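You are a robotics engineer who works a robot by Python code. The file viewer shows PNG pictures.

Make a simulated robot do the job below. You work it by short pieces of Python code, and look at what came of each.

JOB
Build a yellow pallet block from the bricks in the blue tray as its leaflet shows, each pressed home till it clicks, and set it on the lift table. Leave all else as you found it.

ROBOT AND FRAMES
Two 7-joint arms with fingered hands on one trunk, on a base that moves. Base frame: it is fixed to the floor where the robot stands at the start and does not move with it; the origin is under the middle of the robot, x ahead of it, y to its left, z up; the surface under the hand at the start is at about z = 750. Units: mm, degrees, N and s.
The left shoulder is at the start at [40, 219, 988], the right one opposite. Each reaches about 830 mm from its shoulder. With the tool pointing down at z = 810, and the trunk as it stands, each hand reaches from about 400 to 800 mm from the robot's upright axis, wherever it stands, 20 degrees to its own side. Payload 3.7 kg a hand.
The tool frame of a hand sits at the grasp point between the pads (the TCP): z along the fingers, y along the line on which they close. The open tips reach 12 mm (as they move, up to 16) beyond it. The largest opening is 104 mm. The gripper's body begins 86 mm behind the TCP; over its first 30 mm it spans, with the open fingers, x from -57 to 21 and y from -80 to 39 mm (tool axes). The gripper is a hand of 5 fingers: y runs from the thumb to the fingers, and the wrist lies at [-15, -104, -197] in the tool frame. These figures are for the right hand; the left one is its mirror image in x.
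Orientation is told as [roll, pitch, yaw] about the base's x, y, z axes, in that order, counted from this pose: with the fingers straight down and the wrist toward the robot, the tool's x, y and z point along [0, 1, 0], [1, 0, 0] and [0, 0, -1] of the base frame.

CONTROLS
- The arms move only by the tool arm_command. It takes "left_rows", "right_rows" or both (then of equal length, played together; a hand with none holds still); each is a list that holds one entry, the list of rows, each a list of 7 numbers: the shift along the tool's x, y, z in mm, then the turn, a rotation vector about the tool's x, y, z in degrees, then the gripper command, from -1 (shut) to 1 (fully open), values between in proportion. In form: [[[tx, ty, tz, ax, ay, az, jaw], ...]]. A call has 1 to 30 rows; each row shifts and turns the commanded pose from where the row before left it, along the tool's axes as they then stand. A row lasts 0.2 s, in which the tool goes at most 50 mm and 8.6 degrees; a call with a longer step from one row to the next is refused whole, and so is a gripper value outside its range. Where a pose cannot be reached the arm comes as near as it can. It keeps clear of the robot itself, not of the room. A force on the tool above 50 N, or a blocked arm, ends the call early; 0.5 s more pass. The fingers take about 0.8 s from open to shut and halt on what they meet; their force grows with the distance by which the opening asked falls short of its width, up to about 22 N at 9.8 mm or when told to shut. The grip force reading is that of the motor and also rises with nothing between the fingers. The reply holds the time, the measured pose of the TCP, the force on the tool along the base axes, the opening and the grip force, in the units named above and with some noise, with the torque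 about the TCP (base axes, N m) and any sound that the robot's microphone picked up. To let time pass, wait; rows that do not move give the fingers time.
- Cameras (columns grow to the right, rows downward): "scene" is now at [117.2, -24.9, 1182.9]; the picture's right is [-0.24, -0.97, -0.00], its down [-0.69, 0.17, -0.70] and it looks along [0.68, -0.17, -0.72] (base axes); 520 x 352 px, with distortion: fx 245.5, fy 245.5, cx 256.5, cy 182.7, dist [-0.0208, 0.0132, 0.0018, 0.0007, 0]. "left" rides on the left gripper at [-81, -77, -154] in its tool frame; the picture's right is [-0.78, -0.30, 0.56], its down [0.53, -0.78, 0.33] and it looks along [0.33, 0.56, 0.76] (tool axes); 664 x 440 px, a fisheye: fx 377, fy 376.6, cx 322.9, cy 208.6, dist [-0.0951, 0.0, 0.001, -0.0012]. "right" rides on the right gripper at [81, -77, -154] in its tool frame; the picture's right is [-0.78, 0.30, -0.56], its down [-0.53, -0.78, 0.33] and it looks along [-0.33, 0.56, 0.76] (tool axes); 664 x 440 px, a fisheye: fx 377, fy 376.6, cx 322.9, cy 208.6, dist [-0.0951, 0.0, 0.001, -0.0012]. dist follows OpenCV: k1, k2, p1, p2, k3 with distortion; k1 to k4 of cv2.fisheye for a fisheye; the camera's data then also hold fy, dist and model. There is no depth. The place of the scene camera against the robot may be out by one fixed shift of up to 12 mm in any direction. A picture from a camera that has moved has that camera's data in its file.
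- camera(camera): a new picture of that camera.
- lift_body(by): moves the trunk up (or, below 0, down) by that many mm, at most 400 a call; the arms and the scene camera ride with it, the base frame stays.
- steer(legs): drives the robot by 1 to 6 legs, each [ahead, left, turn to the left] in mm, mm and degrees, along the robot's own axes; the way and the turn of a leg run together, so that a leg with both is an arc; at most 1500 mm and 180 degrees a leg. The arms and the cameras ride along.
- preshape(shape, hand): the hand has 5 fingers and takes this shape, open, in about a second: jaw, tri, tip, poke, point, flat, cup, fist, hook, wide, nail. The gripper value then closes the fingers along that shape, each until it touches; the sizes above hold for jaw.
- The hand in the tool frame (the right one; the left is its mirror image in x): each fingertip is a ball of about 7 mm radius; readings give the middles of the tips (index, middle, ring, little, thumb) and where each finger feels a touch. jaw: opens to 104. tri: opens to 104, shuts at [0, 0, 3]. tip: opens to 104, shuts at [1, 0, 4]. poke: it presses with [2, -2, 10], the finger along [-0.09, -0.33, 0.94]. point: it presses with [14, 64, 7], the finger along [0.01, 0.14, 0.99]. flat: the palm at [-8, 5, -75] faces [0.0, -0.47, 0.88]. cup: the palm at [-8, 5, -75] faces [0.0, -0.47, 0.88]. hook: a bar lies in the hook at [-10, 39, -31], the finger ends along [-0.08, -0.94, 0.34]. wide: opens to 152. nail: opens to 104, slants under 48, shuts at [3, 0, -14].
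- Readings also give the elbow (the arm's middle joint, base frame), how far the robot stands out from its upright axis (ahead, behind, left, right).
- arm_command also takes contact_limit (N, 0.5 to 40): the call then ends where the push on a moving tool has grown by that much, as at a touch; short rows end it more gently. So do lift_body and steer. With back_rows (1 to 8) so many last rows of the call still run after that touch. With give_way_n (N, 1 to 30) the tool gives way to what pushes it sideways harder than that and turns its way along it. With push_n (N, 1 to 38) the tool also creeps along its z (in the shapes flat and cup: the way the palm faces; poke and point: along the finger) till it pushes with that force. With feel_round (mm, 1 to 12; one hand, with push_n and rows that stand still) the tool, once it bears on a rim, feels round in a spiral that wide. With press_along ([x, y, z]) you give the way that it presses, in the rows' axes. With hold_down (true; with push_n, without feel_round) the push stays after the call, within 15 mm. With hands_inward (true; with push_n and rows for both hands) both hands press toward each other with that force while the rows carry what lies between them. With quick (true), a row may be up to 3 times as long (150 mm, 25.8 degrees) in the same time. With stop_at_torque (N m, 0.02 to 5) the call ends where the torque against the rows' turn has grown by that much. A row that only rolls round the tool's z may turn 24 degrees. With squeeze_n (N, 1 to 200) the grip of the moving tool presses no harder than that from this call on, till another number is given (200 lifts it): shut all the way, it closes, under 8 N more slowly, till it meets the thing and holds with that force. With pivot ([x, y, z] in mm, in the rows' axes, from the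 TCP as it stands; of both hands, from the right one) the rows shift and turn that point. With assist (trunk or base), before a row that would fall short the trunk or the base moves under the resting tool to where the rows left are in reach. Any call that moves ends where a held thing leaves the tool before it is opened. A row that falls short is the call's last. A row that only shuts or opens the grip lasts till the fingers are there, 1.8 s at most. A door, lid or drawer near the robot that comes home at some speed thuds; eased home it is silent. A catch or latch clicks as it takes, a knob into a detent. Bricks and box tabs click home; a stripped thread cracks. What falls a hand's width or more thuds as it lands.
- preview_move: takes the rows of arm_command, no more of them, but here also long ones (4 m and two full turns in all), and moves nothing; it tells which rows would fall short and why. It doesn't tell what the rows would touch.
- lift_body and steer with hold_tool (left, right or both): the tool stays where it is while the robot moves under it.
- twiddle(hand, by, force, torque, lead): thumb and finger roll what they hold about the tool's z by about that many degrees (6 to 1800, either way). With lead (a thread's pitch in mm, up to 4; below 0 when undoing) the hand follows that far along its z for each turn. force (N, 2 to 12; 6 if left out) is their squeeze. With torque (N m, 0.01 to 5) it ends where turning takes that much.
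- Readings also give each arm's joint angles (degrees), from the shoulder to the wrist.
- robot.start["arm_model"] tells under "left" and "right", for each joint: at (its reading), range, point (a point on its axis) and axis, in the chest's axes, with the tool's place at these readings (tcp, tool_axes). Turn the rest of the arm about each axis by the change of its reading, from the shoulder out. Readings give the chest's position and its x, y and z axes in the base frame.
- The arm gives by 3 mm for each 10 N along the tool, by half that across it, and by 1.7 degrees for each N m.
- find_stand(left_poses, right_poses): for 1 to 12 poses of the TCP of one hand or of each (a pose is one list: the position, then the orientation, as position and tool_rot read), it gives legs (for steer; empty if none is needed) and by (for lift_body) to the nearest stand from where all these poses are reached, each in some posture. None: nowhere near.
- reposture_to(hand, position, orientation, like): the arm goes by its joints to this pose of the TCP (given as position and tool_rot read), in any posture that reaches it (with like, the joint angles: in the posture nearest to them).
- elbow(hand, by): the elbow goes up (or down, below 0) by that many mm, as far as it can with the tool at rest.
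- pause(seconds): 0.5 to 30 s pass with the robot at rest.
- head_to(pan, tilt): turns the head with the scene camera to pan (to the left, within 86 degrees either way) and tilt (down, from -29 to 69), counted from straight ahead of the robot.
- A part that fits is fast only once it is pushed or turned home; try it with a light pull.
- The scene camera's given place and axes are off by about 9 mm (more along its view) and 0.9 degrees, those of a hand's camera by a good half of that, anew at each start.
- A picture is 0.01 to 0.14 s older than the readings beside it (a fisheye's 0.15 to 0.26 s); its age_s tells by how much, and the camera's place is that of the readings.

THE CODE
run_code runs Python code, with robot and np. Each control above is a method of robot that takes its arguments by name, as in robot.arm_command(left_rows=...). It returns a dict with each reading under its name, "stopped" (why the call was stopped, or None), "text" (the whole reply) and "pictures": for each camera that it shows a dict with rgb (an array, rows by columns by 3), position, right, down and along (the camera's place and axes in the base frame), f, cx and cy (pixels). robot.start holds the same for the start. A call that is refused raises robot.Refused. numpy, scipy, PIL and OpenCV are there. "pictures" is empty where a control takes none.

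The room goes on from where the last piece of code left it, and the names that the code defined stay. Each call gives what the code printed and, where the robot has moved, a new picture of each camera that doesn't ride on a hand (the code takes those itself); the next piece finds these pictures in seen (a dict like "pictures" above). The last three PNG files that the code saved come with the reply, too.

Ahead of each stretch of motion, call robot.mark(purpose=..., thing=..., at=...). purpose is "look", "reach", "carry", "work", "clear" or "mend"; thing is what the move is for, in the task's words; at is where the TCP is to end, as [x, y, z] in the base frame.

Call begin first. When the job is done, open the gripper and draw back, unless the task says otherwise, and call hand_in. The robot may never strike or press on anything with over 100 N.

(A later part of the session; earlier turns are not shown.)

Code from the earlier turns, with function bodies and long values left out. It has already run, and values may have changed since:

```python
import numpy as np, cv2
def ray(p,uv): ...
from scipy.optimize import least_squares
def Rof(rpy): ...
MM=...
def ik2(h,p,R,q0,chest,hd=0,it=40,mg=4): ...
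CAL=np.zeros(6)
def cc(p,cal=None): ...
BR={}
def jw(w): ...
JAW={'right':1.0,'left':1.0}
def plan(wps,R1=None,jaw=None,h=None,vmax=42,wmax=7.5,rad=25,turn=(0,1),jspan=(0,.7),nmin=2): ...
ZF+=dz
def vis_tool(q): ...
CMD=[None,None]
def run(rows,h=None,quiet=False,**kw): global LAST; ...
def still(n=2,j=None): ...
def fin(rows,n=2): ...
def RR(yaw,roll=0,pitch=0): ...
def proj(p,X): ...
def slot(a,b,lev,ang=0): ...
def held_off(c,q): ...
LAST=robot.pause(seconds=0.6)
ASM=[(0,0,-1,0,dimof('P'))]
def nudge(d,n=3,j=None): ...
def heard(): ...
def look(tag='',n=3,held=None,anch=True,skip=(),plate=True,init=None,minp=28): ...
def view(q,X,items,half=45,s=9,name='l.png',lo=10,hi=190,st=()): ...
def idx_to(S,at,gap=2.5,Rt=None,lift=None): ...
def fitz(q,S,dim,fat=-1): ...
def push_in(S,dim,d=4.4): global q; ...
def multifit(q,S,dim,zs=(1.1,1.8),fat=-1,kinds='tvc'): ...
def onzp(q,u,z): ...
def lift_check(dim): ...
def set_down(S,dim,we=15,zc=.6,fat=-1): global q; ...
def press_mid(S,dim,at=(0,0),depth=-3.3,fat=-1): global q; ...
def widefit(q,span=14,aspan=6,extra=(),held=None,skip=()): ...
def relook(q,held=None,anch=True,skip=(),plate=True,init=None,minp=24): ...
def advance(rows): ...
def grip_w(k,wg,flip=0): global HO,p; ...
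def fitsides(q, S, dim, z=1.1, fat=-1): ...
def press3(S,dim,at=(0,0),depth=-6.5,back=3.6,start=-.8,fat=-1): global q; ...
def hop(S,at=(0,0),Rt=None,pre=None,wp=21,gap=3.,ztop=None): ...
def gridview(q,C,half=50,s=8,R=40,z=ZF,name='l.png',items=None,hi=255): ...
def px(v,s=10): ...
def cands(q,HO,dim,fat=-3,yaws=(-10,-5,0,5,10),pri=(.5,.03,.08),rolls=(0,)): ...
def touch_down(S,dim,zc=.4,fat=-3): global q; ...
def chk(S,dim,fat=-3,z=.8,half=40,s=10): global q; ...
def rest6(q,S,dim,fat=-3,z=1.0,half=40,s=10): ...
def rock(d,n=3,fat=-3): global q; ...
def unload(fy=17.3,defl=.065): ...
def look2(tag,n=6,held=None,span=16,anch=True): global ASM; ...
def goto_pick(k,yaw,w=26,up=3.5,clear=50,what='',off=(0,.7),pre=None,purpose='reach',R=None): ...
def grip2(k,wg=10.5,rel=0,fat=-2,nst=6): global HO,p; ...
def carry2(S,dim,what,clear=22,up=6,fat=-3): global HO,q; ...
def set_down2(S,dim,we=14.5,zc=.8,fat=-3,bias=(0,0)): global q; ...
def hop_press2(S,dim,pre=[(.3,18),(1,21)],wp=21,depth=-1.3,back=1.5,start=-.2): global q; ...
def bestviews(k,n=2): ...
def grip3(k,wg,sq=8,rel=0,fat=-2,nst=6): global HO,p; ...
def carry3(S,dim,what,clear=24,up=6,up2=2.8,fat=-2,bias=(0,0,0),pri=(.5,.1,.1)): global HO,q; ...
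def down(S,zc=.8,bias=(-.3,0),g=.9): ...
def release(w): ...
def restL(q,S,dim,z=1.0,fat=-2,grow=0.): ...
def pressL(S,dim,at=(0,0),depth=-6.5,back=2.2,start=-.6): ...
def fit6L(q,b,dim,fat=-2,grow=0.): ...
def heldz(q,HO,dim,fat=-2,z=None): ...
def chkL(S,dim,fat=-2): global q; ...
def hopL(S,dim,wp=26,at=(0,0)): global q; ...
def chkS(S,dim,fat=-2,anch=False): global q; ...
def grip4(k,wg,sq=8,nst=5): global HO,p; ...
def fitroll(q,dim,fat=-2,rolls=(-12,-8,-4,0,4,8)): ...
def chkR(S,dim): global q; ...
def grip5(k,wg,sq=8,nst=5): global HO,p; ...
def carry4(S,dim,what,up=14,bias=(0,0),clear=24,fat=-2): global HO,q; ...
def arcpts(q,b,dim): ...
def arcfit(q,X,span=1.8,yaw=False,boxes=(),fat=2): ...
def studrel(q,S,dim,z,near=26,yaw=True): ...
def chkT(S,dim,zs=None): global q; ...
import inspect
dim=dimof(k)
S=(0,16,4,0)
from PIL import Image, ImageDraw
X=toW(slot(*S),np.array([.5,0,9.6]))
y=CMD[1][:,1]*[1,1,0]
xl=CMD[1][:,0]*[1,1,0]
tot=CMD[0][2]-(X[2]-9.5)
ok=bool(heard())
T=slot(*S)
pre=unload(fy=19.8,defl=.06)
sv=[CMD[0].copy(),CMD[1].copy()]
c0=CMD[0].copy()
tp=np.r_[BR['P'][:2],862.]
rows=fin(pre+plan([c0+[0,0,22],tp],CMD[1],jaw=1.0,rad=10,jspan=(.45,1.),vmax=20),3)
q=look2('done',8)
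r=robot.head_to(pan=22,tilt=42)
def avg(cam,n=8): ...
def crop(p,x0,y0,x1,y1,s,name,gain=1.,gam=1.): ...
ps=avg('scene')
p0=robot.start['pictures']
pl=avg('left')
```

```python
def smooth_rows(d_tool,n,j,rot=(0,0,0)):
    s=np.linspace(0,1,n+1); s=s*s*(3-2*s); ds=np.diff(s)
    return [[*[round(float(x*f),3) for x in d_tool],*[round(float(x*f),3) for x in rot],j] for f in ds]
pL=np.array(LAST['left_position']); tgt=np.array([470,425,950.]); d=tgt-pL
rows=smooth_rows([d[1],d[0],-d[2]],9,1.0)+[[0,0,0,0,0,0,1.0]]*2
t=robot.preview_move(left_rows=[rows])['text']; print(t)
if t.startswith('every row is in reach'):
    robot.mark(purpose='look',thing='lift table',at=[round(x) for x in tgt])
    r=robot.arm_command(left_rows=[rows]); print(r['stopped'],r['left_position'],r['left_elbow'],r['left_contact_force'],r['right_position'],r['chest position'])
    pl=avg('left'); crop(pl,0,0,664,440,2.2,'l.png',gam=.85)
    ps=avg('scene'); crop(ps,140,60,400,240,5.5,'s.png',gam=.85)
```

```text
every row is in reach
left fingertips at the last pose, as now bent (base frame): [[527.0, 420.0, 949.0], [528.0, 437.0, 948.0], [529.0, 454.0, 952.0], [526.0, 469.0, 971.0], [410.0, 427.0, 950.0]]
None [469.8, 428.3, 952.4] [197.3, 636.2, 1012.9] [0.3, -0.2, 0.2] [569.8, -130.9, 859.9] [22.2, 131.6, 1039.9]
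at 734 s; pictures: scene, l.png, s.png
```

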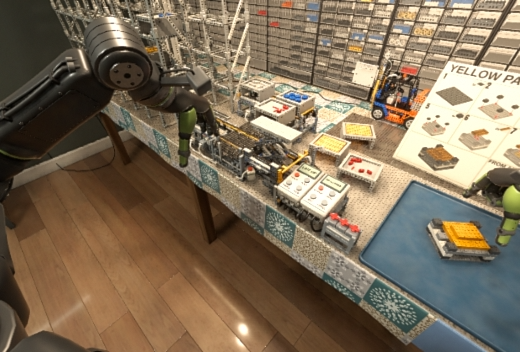

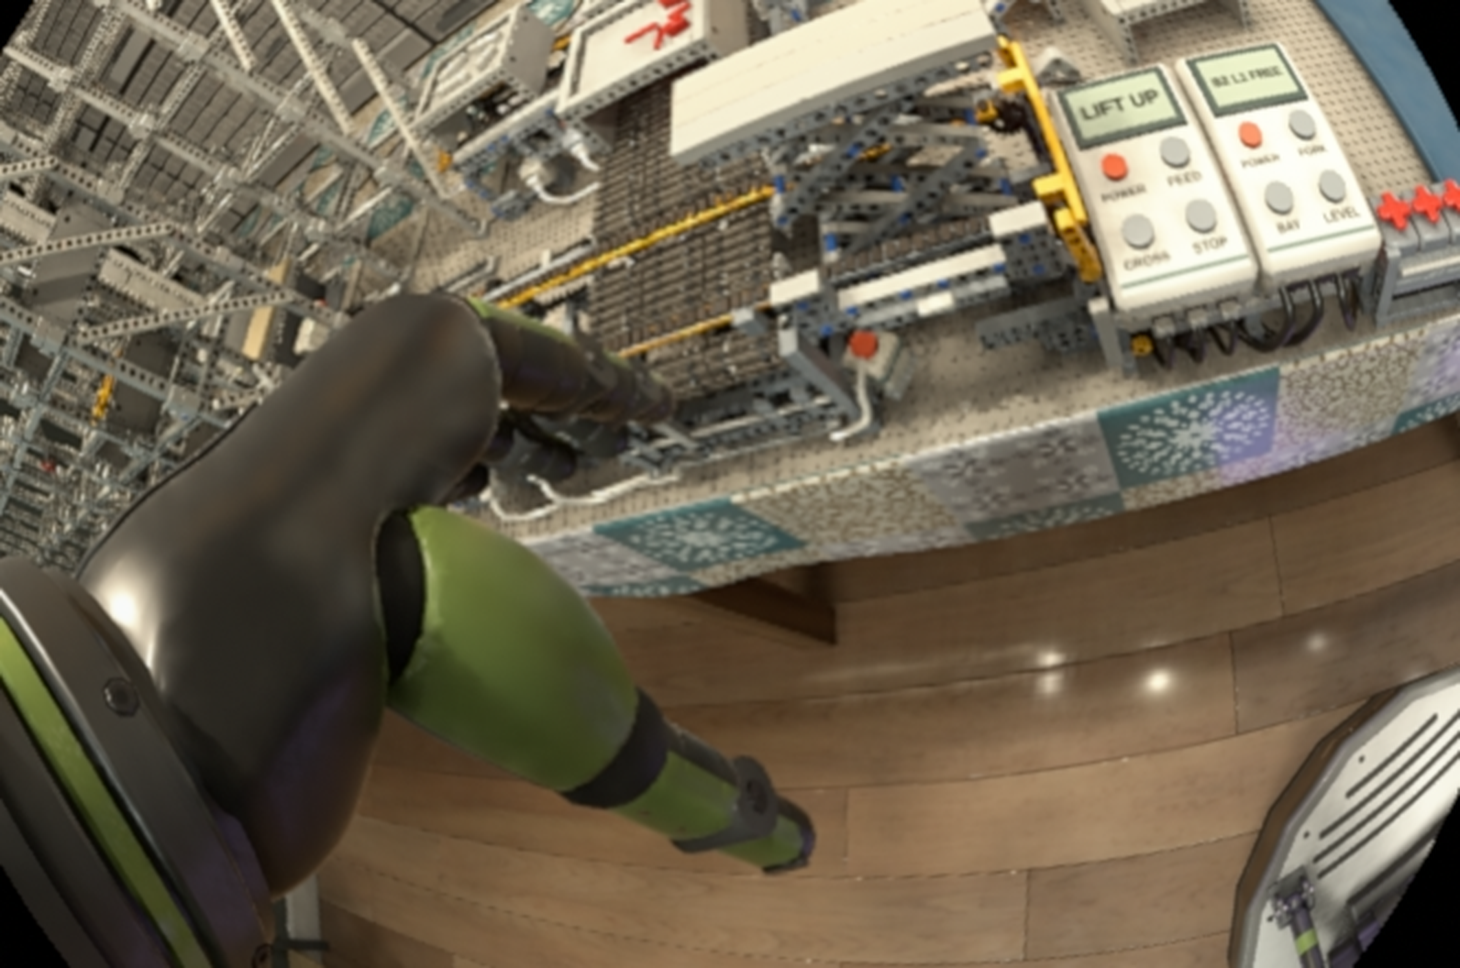

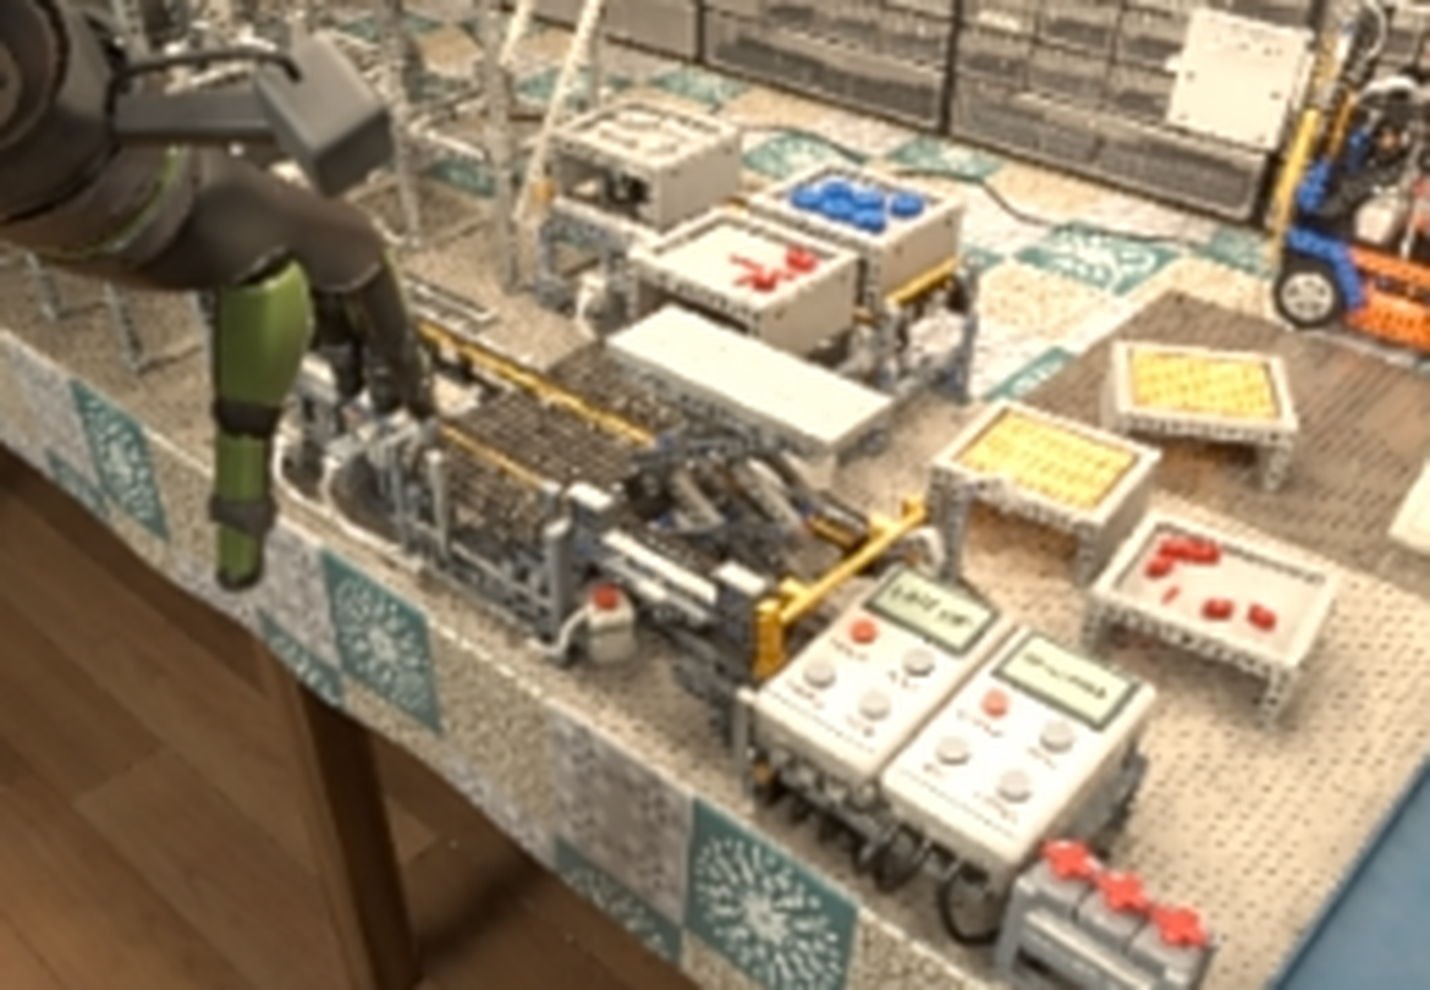

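```python
crop(pl,280,0,480,120,7,'l.png',gam=1.3); crop(ps,240,105,315,155,18,'s.png',gam=1.3)
print({k:v for k,v in pl.items() if k!='rgb'}); print({k:v for k,v in ps.items() if k!='rgb'})
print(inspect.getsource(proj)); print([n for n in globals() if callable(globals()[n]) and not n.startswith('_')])
```

```text
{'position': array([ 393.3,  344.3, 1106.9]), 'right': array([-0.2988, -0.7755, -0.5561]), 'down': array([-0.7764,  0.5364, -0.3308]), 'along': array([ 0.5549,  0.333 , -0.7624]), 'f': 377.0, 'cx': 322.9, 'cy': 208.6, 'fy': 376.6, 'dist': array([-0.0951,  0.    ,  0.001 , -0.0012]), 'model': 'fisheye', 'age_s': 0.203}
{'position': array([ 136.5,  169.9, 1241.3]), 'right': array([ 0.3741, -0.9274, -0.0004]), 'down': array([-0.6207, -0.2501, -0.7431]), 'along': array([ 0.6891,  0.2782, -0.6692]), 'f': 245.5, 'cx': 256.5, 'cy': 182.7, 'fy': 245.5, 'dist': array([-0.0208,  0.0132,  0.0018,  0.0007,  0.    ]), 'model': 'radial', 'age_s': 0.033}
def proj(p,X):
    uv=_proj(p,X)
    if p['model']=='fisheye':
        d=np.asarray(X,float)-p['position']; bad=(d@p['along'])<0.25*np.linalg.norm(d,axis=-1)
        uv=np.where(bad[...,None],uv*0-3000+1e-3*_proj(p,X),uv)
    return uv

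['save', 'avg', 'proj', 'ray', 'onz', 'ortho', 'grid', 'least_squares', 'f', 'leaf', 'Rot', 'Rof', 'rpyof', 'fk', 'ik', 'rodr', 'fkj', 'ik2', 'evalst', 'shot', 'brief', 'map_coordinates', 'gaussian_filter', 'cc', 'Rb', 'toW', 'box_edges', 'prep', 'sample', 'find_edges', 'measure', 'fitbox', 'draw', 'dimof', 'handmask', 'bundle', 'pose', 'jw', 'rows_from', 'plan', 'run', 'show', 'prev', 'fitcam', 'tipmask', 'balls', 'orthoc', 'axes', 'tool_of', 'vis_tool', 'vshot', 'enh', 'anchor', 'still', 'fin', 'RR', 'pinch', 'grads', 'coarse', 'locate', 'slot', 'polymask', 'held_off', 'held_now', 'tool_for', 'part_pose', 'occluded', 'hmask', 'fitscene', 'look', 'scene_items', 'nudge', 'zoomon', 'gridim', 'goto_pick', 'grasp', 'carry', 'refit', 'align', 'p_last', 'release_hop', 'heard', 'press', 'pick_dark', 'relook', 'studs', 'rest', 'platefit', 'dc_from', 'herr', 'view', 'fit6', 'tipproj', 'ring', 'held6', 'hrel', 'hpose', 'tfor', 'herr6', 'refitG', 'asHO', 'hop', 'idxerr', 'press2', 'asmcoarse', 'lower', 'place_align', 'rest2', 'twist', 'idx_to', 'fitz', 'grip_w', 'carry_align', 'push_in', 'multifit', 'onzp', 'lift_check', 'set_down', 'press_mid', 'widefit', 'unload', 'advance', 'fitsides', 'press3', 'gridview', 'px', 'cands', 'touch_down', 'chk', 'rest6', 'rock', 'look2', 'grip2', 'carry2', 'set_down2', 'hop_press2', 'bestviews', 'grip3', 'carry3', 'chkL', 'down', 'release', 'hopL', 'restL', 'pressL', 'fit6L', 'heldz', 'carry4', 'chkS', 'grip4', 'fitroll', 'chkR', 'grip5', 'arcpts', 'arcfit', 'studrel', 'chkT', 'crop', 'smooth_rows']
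at 734 s; pictures: l.png, s.png
```

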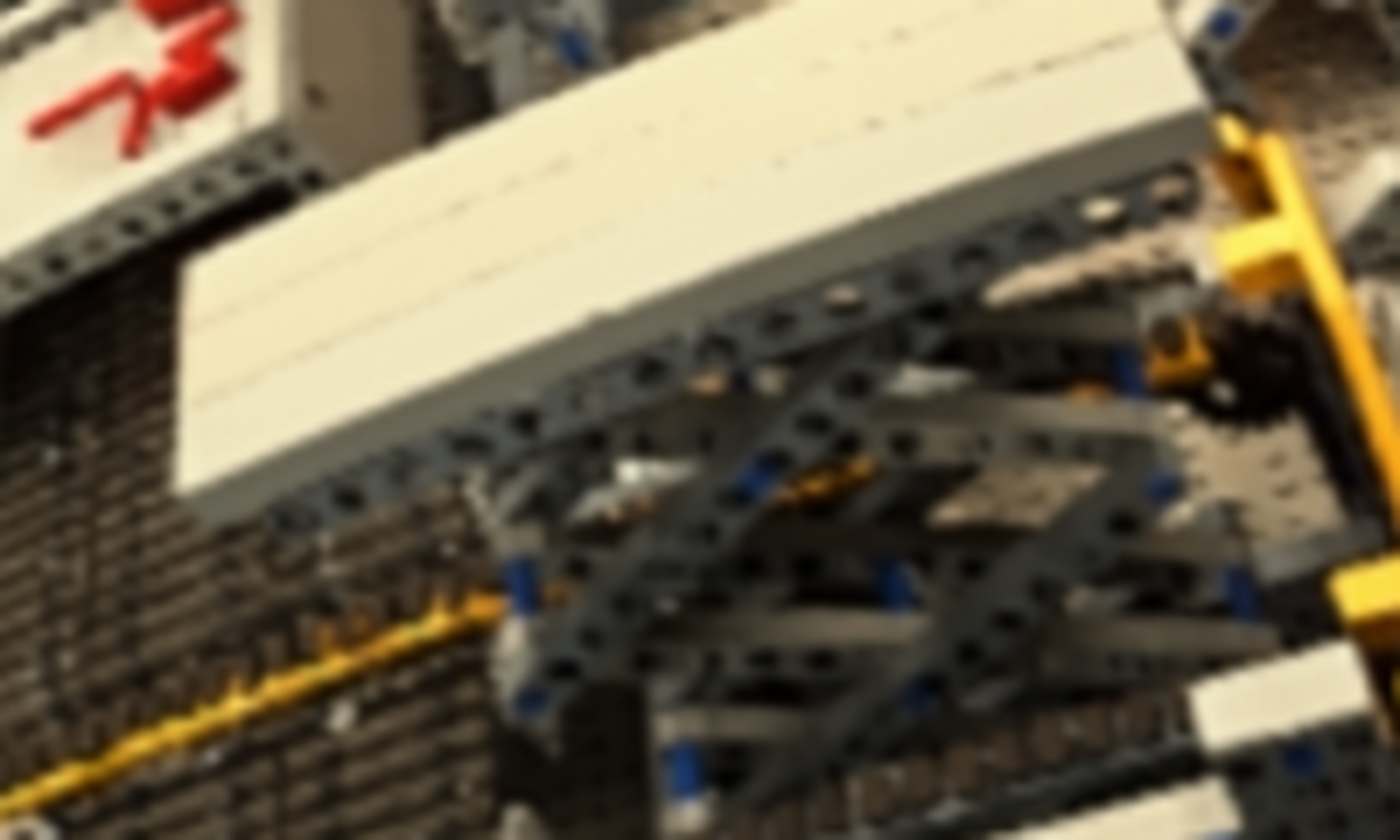

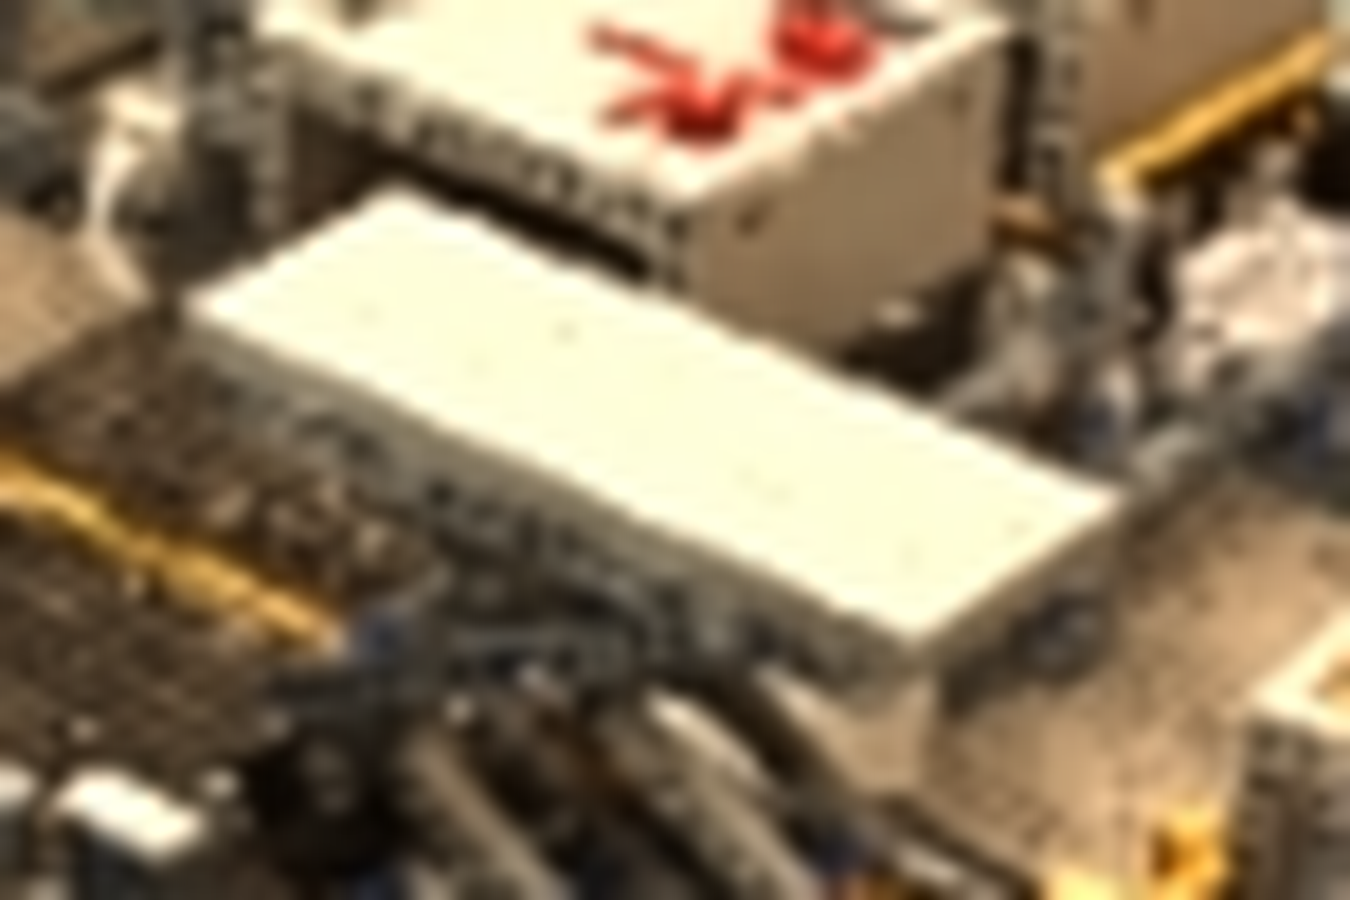

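```python
uvL={n:np.array([280+(x/7-.5),y/7-.5]) for n,(x,y) in dict(A=(183,265),D=(175,497),C=(1210,108)).items()}
uvS={n:np.array([240+(x/18-.5),105+y/18-.5]) for n,(x,y) in dict(A=(398,184),B=(1126,492),C=(915,640),D=(185,305)).items()}
def tri(obs,X0=(650,350,880)):
    r=least_squares(lambda X: np.concatenate([proj(p,X[None])[0]-u for p,u in obs]),np.array(X0,float)); return r.x,r.fun
for n in 'ADC': X_,f_=tri([(pl,uvL[n]),(ps,uvS[n])]); print(n,X_.round(1),f_.round(1))
def rect(v):
    x,y,z,an,L,W=v; c,s=np.cos(np.radians(an)),np.sin(np.radians(an)); a=np.array([c,s,0]); b=np.array([-s,c,0]); C0=np.array([x,y,z])
    return dict(A=C0+a*W/2+b*L/2,B=C0+a*W/2-b*L/2,C=C0-a*W/2-b*L/2,D=C0-a*W/2+b*L/2)
def resid(v):
    P=rect(v); return np.concatenate([proj(pl,P[n][None])[0]-uvL[n] for n in uvL]+[proj(ps,P[n][None])[0]-uvS[n] for n in uvS])
r=least_squares(resid,[650,350,880,-22,128,48]); print(r.x.round(1),r.fun.round(1)); LT0=r.x.copy()
```

```text
A [666.2 373.4 946.8] [-0.9 -1.4 -1.3  4.3]
D [618.  386.1 952.5] [-0.5 -1.1 -1.8  3.4]
C [584.3 276.2 943.9] [-0.5 -1.6 -2.3  4.5]
[626.5 324.4 945.8 -20.6 120.5  46.1] [-0.5 -2.7 -1.   0.6 -0.9 -3.2 -0.6  4.2 -1.8  4.  -2.3  3.9 -1.4  4.1]
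at 734 s; pictures: none, as the robot has not moved
```

```python
for yaw in (-20.6,69.4):
    poses=[[626,324,976,0,0,yaw],[626,324,1020,0,0,yaw]]
    try:
        r=robot.find_stand(right_poses=poses); print(yaw,r['text'])
    except Exception as e: print(e)
for j in robot.start['arm_model']['right']['joints'] if 'joints' in robot.start['arm_model']['right'] else []: print(j)
```

```text
-20.6 legs: [[150.0, 150.0, 0.0]]
by: 0.0
69.4 legs: [[150.0, 75.0, 0.0]]
by: 0.0
at 734 s; pictures: scene
```

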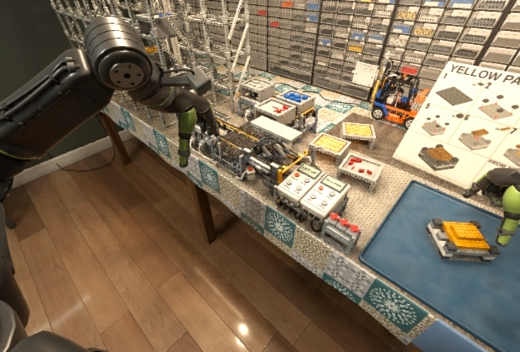

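```python
qn_=np.array(LAST['right_joint angles']); ch=np.array(LAST['chest position']); print(qn_,ch,MM['right']['rg'])
for dz in (0,80,160):
  for hd in (0,-10,-20):
    for dx,dy in [(0,300),(0,400),(60,300),(60,400),(100,250),(100,350),(120,450)]:
        o=[]
        for z in (976,1030):
            qq,e,mx=ik2('right',(626,324,z),Rof([0,0,-20.6]),qn_,ch+[dx,dy,dz],hd,it=60); o.append((round(mx,2),round(e)))
        if max(x[1] for x in o)<2: print(dz,hd,dx,dy,o,qq.round(0))
```

```text
[ 75.8  57.7 -67.7 100.7  67.9 -67.8  27.4] [  20.6  130.3 1039.6] [[ -66.  170.]
 [ -23.  147.]
 [-147.  147.]
 [   2.  144.]
 [-164.  164.]
 [-115.  115.]
 [-172.  172.]]
0 0 0 300 [(np.float64(0.75), 0), (np.float64(0.77), 0)] [ 119.   19. -102.   72.   81.  -85.   72.]
0 0 0 400 [(np.float64(0.75), 0), (np.float64(0.76), 0)] [117.  33. -99.  77.  78. -84.  64.]
0 0 60 300 [(np.float64(0.77), 0), (np.float64(0.78), 0)] [ 125.   24. -105.   89.   85.  -86.   82.]
0 0 60 400 [(np.float64(0.76), 0), (np.float64(0.78), 0)] [ 124.   39. -103.   94.   81.  -86.   73.]
0 0 100 250 [(np.float64(0.77), 0), (np.float64(0.78), 0)] [ 129.   18. -106.   93.   90.  -87.   91.]
0 0 100 350 [(np.float64(0.78), 0), (np.float64(0.79), 0)] [ 129.   35. -106.  101.   85.  -87.   83.]
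0 0 120 450 [(np.float64(0.79), 0), (np.float64(0.8), 0)] [ 129.   53. -104.  108.   82.  -89.   73.]
0 -10 0 300 [(np.float64(0.74), 0), (np.float64(0.75), 0)] [115.   4. -96.  58.  80. -83.  64.]
0 -10 0 400 [(np.float64(0.73), 0), (np.float64(0.74), 0)] [113.  17. -94.  65.  78. -82.  58.]
0 -10 60 300 [(np.float64(0.74), 0), (np.float64(0.75), 0)] [ 121.   12. -100.   78.   85.  -84.   76.]
0 -10 60 400 [(np.float64(0.74), 0), (np.float64(0.75), 0)] [119.  26. -98.  84.  81. -83.  68.]
0 -10 100 250 [(np.float64(0.75), 0), (np.float64(0.76), 0)] [ 126.    7. -102.   84.   89.  -84.   85.]
0 -10 100 350 [(np.float64(0.75), 0), (np.float64(0.76), 0)] [ 124.   23. -101.   92.   85.  -84.   79.]
0 -10 120 450 [(np.float64(0.75), 0), (np.float64(0.76), 0)] [ 123.   39. -100.   99.   83.  -84.   70.]
0 -20 0 300 [(np.float64(0.88), 0), (np.float64(0.93), 0)] [112. -13. -90.  40.  78. -81.  54.]
0 -20 0 400 [(np.float64(0.72), 0), (np.float64(0.75), 0)] [110.   1. -88.  48.  76. -80.  49.]
0 -20 60 300 [(np.float64(0.76), 0), (np.float64(0.78), 0)] [118.  -1. -95.  66.  83. -82.  69.]
0 -20 60 400 [(np.float64(0.72), 0), (np.float64(0.73), 0)] [115.  12. -94.  72.  81. -81.  62.]
0 -20 100 250 [(np.float64(0.81), 0), (np.float64(0.82), 0)] [123.  -4. -96.  74.  88. -83.  79.]
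0 -20 100 350 [(np.float64(0.73), 0), (np.float64(0.74), 0)] [121.  11. -97.  82.  85. -82.  73.]
0 -20 120 450 [(np.float64(0.72), 0), (np.float64(0.73), 0)] [119.  26. -95.  90.  82. -81.  65.]
80 0 0 300 [(np.float64(0.74), 0), (np.float64(0.75), 0)] [109.  22. -99.  80.  71. -83.  79.]
80 0 0 400 [(np.float64(0.73), 0), (np.float64(0.74), 0)] [106.  36. -95.  85.  68. -82.  70.]
80 0 60 300 [(np.float64(0.76), 0), (np.float64(0.76), 0)] [ 115.   27. -104.   96.   75.  -85.   89.]
80 0 60 400 [(np.float64(0.75), 0), (np.float64(0.76), 0)] [ 112.   43. -100.  101.   71.  -84.   79.]
80 0 100 250 [(np.float64(0.77), 0), (np.float64(0.77), 0)] [ 119.   20. -106.  100.   80.  -85.   99.]
80 0 100 350 [(np.float64(0.77), 0), (np.float64(0.77), 0)] [ 118.   38. -104.  109.   75.  -86.   91.]
80 0 120 450 [(np.float64(0.76), 0), (np.float64(0.78), 0)] [ 116.   56. -101.  115.   71.  -86.   79.]
80 -10 0 300 [(np.float64(0.72), 0), (np.float64(0.73), 0)] [105.   7. -94.  67.  70. -81.  72.]
80 -10 0 400 [(np.float64(0.71), 0), (np.float64(0.72), 0)] [103.  21. -91.  73.  68. -80.  64.]
80 -10 60 300 [(np.float64(0.74), 0), (np.float64(0.74), 0)] [111.  14. -99.  86.  74. -82.  84.]
80 -10 60 400 [(np.float64(0.73), 0), (np.float64(0.73), 0)] [108.  29. -96.  91.  71. -81.  74.]
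80 -10 100 250 [(np.float64(0.75), 0), (np.float64(0.75), 0)] [ 116.    8. -102.   91.   79.  -83.   94.]
80 -10 100 350 [(np.float64(0.74), 0), (np.float64(0.74), 0)] [ 114.   25. -101.   99.   74.  -83.   86.]
80 -10 120 450 [(np.float64(0.74), 0), (np.float64(0.74), 0)] [111.  42. -97. 107.  71. -83.  76.]
80 -20 0 300 [(np.float64(0.86), 0), (np.float64(0.87), 0)] [103.  -9. -90.  51.  69. -78.  63.]
80 -20 0 400 [(np.float64(0.69), 0), (np.float64(0.71), 0)] [100.   5. -86.  58.  66. -78.  56.]
80 -20 60 300 [(np.float64(0.75), 0), (np.float64(0.76), 0)] [108.   1. -95.  74.  73. -81.  76.]
80 -20 60 400 [(np.float64(0.71), 0), (np.float64(0.71), 0)] [105.  15. -92.  80.  70. -79.  68.]
80 -20 100 250 [(np.float64(0.8), 0), (np.float64(0.8), 0)] [113.  -3. -97.  81.  77. -82.  87.]
80 -20 100 350 [(np.float64(0.72), 0), (np.float64(0.72), 0)] [111.  13. -97.  90.  74. -80.  80.]
80 -20 120 450 [(np.float64(0.71), 0), (np.float64(0.72), 0)] [108.  29. -94.  97.  71. -80.  71.]
160 0 0 300 [(np.float64(0.73), 0), (np.float64(0.74), 0)] [ 97.  23. -96.  83.  60. -82.  83.]
160 0 0 400 [(np.float64(0.71), 0), (np.float64(0.72), 0)] [ 94.  38. -90.  88.  58. -80.  74.]
160 0 60 300 [(np.float64(0.75), 0), (np.float64(0.76), 0)] [ 103.   28. -102.   99.   63.  -84.   94.]
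160 0 60 400 [(np.float64(0.74), 0), (np.float64(0.74), 0)] [ 98.  44. -96. 104.  59. -83.  83.]
160 0 100 250 [(np.float64(0.77), 0), (np.float64(0.77), 0)] [ 108.   21. -106.  104.   68.  -85.  106.]
160 0 100 350 [(np.float64(0.76), 0), (np.float64(0.77), 0)] [ 105.   39. -103.  112.   62.  -85.   96.]
160 0 120 450 [(np.float64(0.74), 0), (np.float64(0.76), 0)] [ 99.  58. -95. 119.  59. -84.  83.]
160 -10 0 300 [(np.float64(0.71), 0), (np.float64(0.72), 0)] [ 94.   8. -92.  70.  59. -80.  76.]
160 -10 0 400 [(np.float64(0.69), 0), (np.float64(0.7), 0)] [ 91.  22. -87.  76.  57. -78.  67.]
160 -10 60 300 [(np.float64(0.74), 0), (np.float64(0.74), 0)] [100.  15. -98.  89.  63. -82.  88.]
160 -10 60 400 [(np.float64(0.72), 0), (np.float64(0.72), 0)] [ 96.  30. -93.  94.  59. -80.  78.]
160 -10 100 250 [(np.float64(0.75), 0), (np.float64(0.75), 0)] [ 105.    9. -102.   94.   67.  -83.   99.]
160 -10 100 350 [(np.float64(0.74), 0), (np.float64(0.74), 0)] [ 102.   26. -100.  103.   62.  -82.   91.]
160 -10 120 450 [(np.float64(0.72), 0), (np.float64(0.73), 0)] [ 97.  44. -94. 110.  59. -81.  80.]
160 -20 0 300 [(np.float64(0.85), 0), (np.float64(0.85), 0)] [ 93.  -7. -89.  56.  58. -76.  67.]
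160 -20 0 400 [(np.float64(0.69), 0), (np.float64(0.69), 0)] [ 90.   6. -84.  62.  56. -75.  59.]
160 -20 60 300 [(np.float64(0.75), 0), (np.float64(0.75), 0)] [ 97.   2. -94.  78.  61. -80.  81.]
160 -20 60 400 [(np.float64(0.7), 0), (np.float64(0.7), 0)] [ 93.  16. -90.  83.  58. -78.  72.]
160 -20 100 250 [(np.float64(0.8), 0), (np.float64(0.8), 0)] [101.  -3. -98.  85.  65. -82.  91.]
160 -20 100 350 [(np.float64(0.72), 0), (np.float64(0.72), 0)] [ 99.  13. -96.  93.  62. -80.  84.]
160 -20 120 450 [(np.float64(0.71), 0), (np.float64(0.71), 0)] [ 95.  30. -91. 100.  59. -79.  75.]
at 734 s; pictures: none, as the robot has not moved
```

```python
what='yellow pallet block'
robot.mark(purpose='reach',thing=what,at=[round(BR['P'][0]),round(BR['P'][1]),786])
LAST=robot.preshape(shape='tri',hand='right'); JAW['right']=1.0
print(LAST['right_fingertips'],LAST['right_gripper_width'],LAST['right_position'],LAST['right_tool_rot'])
q=look2('pre',8); print(CMD[0])
Image.fromarray(np.clip(q['rgb'],0,255).astype(np.uint8)).resize((1328,880),Image.BICUBIC).save('r.png')
for it in ASM: print(it)
```

```text
[[8.1, 57.5, 3.8], [-8.9, 50.6, 4.6], [-25.0, -6.8, -55.6], [-37.1, -7.8, -62.2], [0.1, -59.7, 1.1]] 100.0 [569.8, -131.1, 859.8] [0.1, -0.2, 15.1]
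[wide d [ 1.  -0.8 -0.4] score 7.0] pre vis [ 570.28 -135.93  861.4 ] [-0.09  0.   15.02] P [ 571.8 -136.9  755.6   16.1] (0, 893) med 0.13   vis-cmd [ 0.17  0.31 -0.38] [-0.03  0.   -0.1 ]
[ 570.20770528 -136.05632039  861.54765269]
(0, 0, -1, 0, (79.8, 95.8, 3.2))
(-32, -40, 0, 0, (15.7, 15.7, 9.6))
(32, -40, 0, 0, (15.7, 15.7, 9.6))
(-32, 40, 0, 0, (15.7, 15.7, 9.6))
(32, 40, 0, 0, (15.7, 15.7, 9.6))
(0, 40, 1, 0, (79.8, 15.8, 9.6))
(0, -40, 1, 0, (79.8, 15.8, 9.6))
(0, 0, 2, -90, (95.8, 15.8, 9.6))
(-32, 0, 2, -90, (95.8, 15.8, 9.6))
(32, 0, 2, -90, (95.8, 15.8, 9.6))
(32, 40, 3, 0, (15.7, 15.7, 9.6))
(32, -40, 3, 0, (15.7, 15.7, 9.6))
(-32, 40, 3, 0, (15.7, 15.7, 9.6))
(-32, -40, 3, 0, (15.7, 15.7, 9.6))
(0, -8, 3, 0, (63.8, 15.8, 9.6))
(0, 8, 3, 0, (63.8, 15.8, 9.6))
(0, 24, 3, 0, (63.8, 15.8, 9.6))
(0, -24, 3, 0, (63.8, 15.8, 9.6))
(0, -16, 4, 0, (31.8, 15.8, 9.6))
(0, 0, 4, 0, (31.8, 15.8, 9.6))
(0, 16, 4, 0, (31.8, 15.8, 9.6))
at 735 s; pictures: scene, r.png
```

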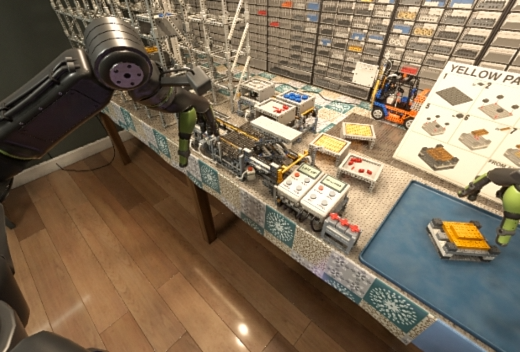

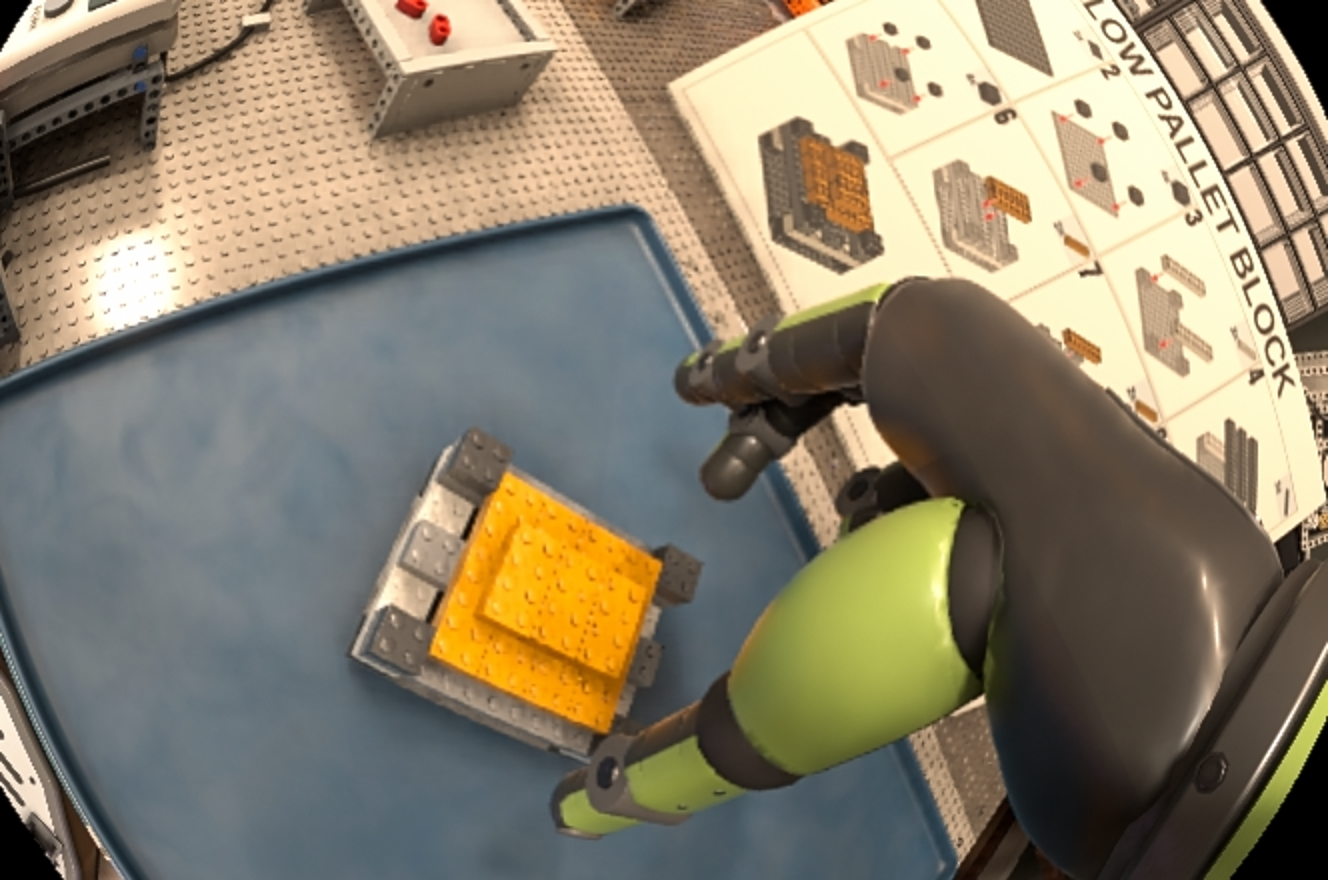

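```python
pc=cc(q,CAL+q['dc']); t,R=vis_tool(q)
def ontool(uv,x):
    d=R.T@ray(pc,np.array(uv,float)); o=R.T@(pc['position']-t); return (o+d*(x-o[0])/d[0]).round(1)
print('mid DIP (tip shape)',ontool((382,270),-2),ontool((375,285),-6))
print('ring joint',ontool((429,245),-18),ontool((420,250),-22))
print('index tip',ontool((347,192),8),'middle tip',ontool((362,238),-9))
crop(q,320,150,500,300,7,'r.png',gam=.6)
```

```text
mid DIP (tip shape) [ -2.    2.7 -30.2] [ -6.   -1.  -22.6]
ring joint [-18.   21.8 -39.4] [-22.   24.5 -29.6]
index tip [ 8.  56.6  5.3] middle tip [-9.  35.2  3.9]
at 735 s; pictures: r.png
```

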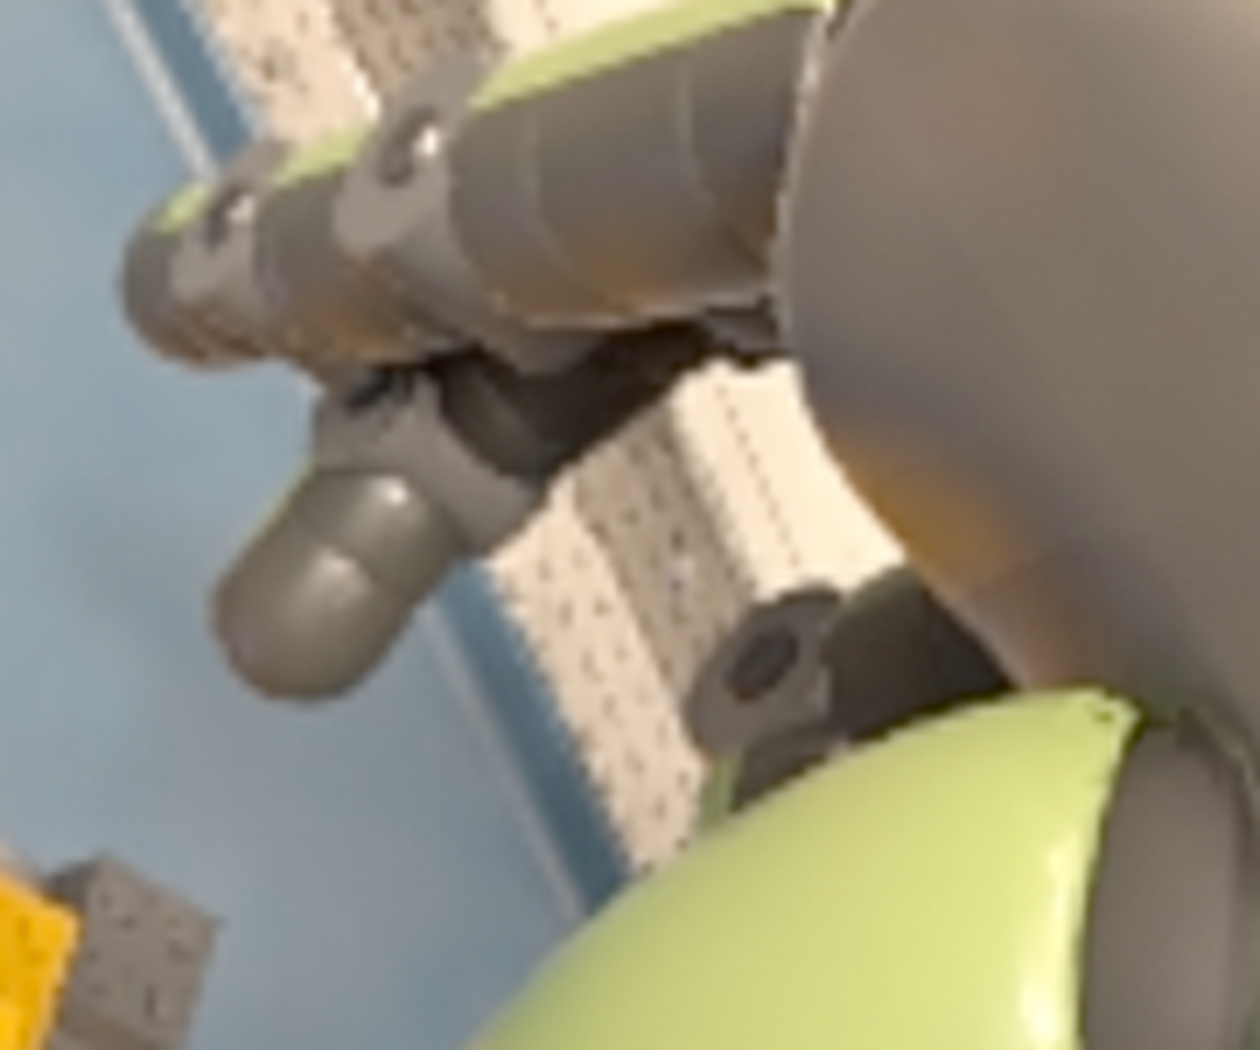

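```python
P=BR['P']; R=RR(P[3]); tp=np.array([P[0],P[1],ZF+30])-R@np.array([1.5,-1.0,0])
rows=fin(plan([[tp[0],tp[1],CMD[0][2]-25],tp],R,jaw=1.0,vmax=16,rad=8,turn=(0,.5)),3)
run(rows); print(LAST['right_fingertips'])
q=look('low',8,anch=False); print('block in tool',held_off(BR['P'],q))
Image.fromarray(np.clip(q['rgb'],0,255).astype(np.uint8)).resize((1328,880),Image.BICUBIC).save('r.png')
```

```text
t 738.1 p [575.6, -134.1, 784.5] [0.1, 0.0, 16.1] F [0.1, -0.8, -0.2] T [0.0, 0.02, 0.02] w 103.6 g 0.1 idx [8.1, 57.5, 3.8] th [0.1, -59.7, 1.1]   {'mean force': [-0.02, -0.13, -0.02]}
[[8.1, 57.5, 3.8], [-9.3, 59.4, 3.7], [-25.0, -6.8, -55.6], [-37.1, -7.8, -62.2], [0.1, -59.7, 1.1]]
low vis [ 575.82 -138.19  786.17] [-0.11  0.18 16.16] plate d [ 0.92 -0.67  0.13] n (0, 713) med 0.16 
block in tool (array([ 1.50234628, -2.67888211, 30.57329306]), np.float64(0.10645073255756188))
at 738 s; pictures: scene, r.png
```

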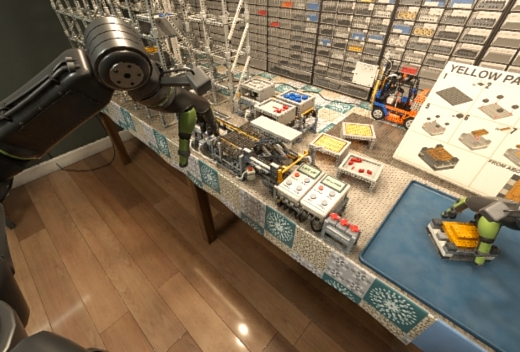

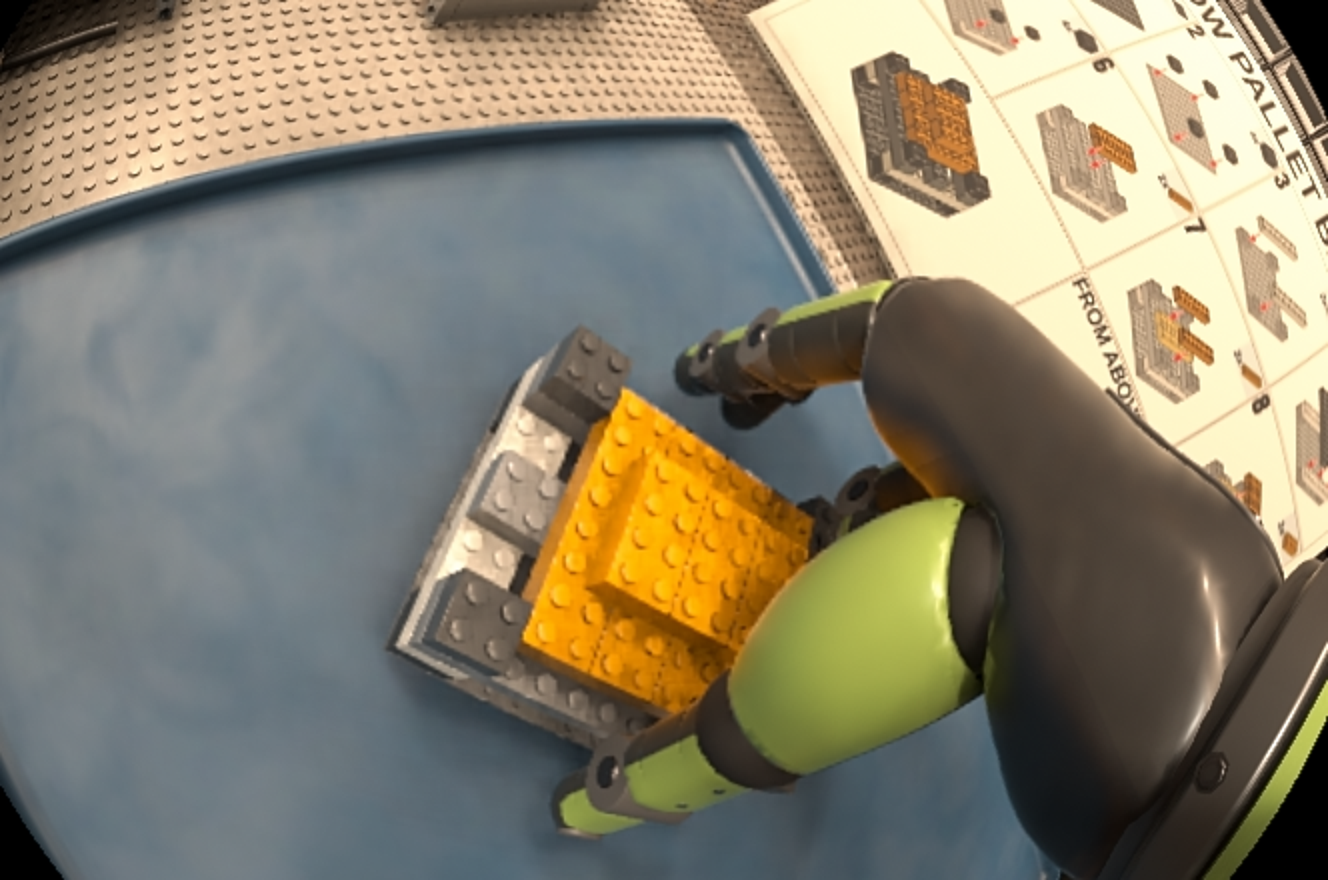

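```python
d=CMD[1]@np.array([0,-1.2,1.2])
run([nudge(d,0,jw(92))[0]]+still(5,jw(70)),squeeze_n=12); print(LAST['right_fingertips'])
q=look('grip',8,anch=False); HB=held_off(BR['P'],q); print('block in tool',HB)
Image.fromarray(np.clip(q['rgb'],0,255).astype(np.uint8)).resize((1328,880),Image.BICUBIC).save('r.png')
```

```text
t 744.4 p [574.9, -136.3, 783.6] [0.1, 0.0, 16.1] F [0.6, 0.1, 0.5] T [-0.02, -0.03, 0.0] w 79.6 g 11.9 idx [9.7, 40.6, 3.8] th [-1.2, -49.3, 4.2]   {'mean force': [0.16, 0.61, -0.3], 'touch': [[9.5, 36.1, 4.2], [-9.1, 36.8, 3.7], None, None, [-0.2, -43.1, 1.2]]}
[[9.7, 40.6, 3.8], [-9.3, 41.8, 4.4], [-25.0, -3.7, -65.4], [-37.1, -4.1, -70.3], [-1.2, -49.3, 4.2]]
grip vis [ 576.49 -136.65  784.34] [-0.05 -0.58 16.34] plate d [0.14 2.74 0.76] n (0, 687) med 0.13 
block in tool (array([ 2.76684086, -3.22573782, 28.70392827]), np.float64(0.6825462292297999))
at 745 s; pictures: scene, r.png
```

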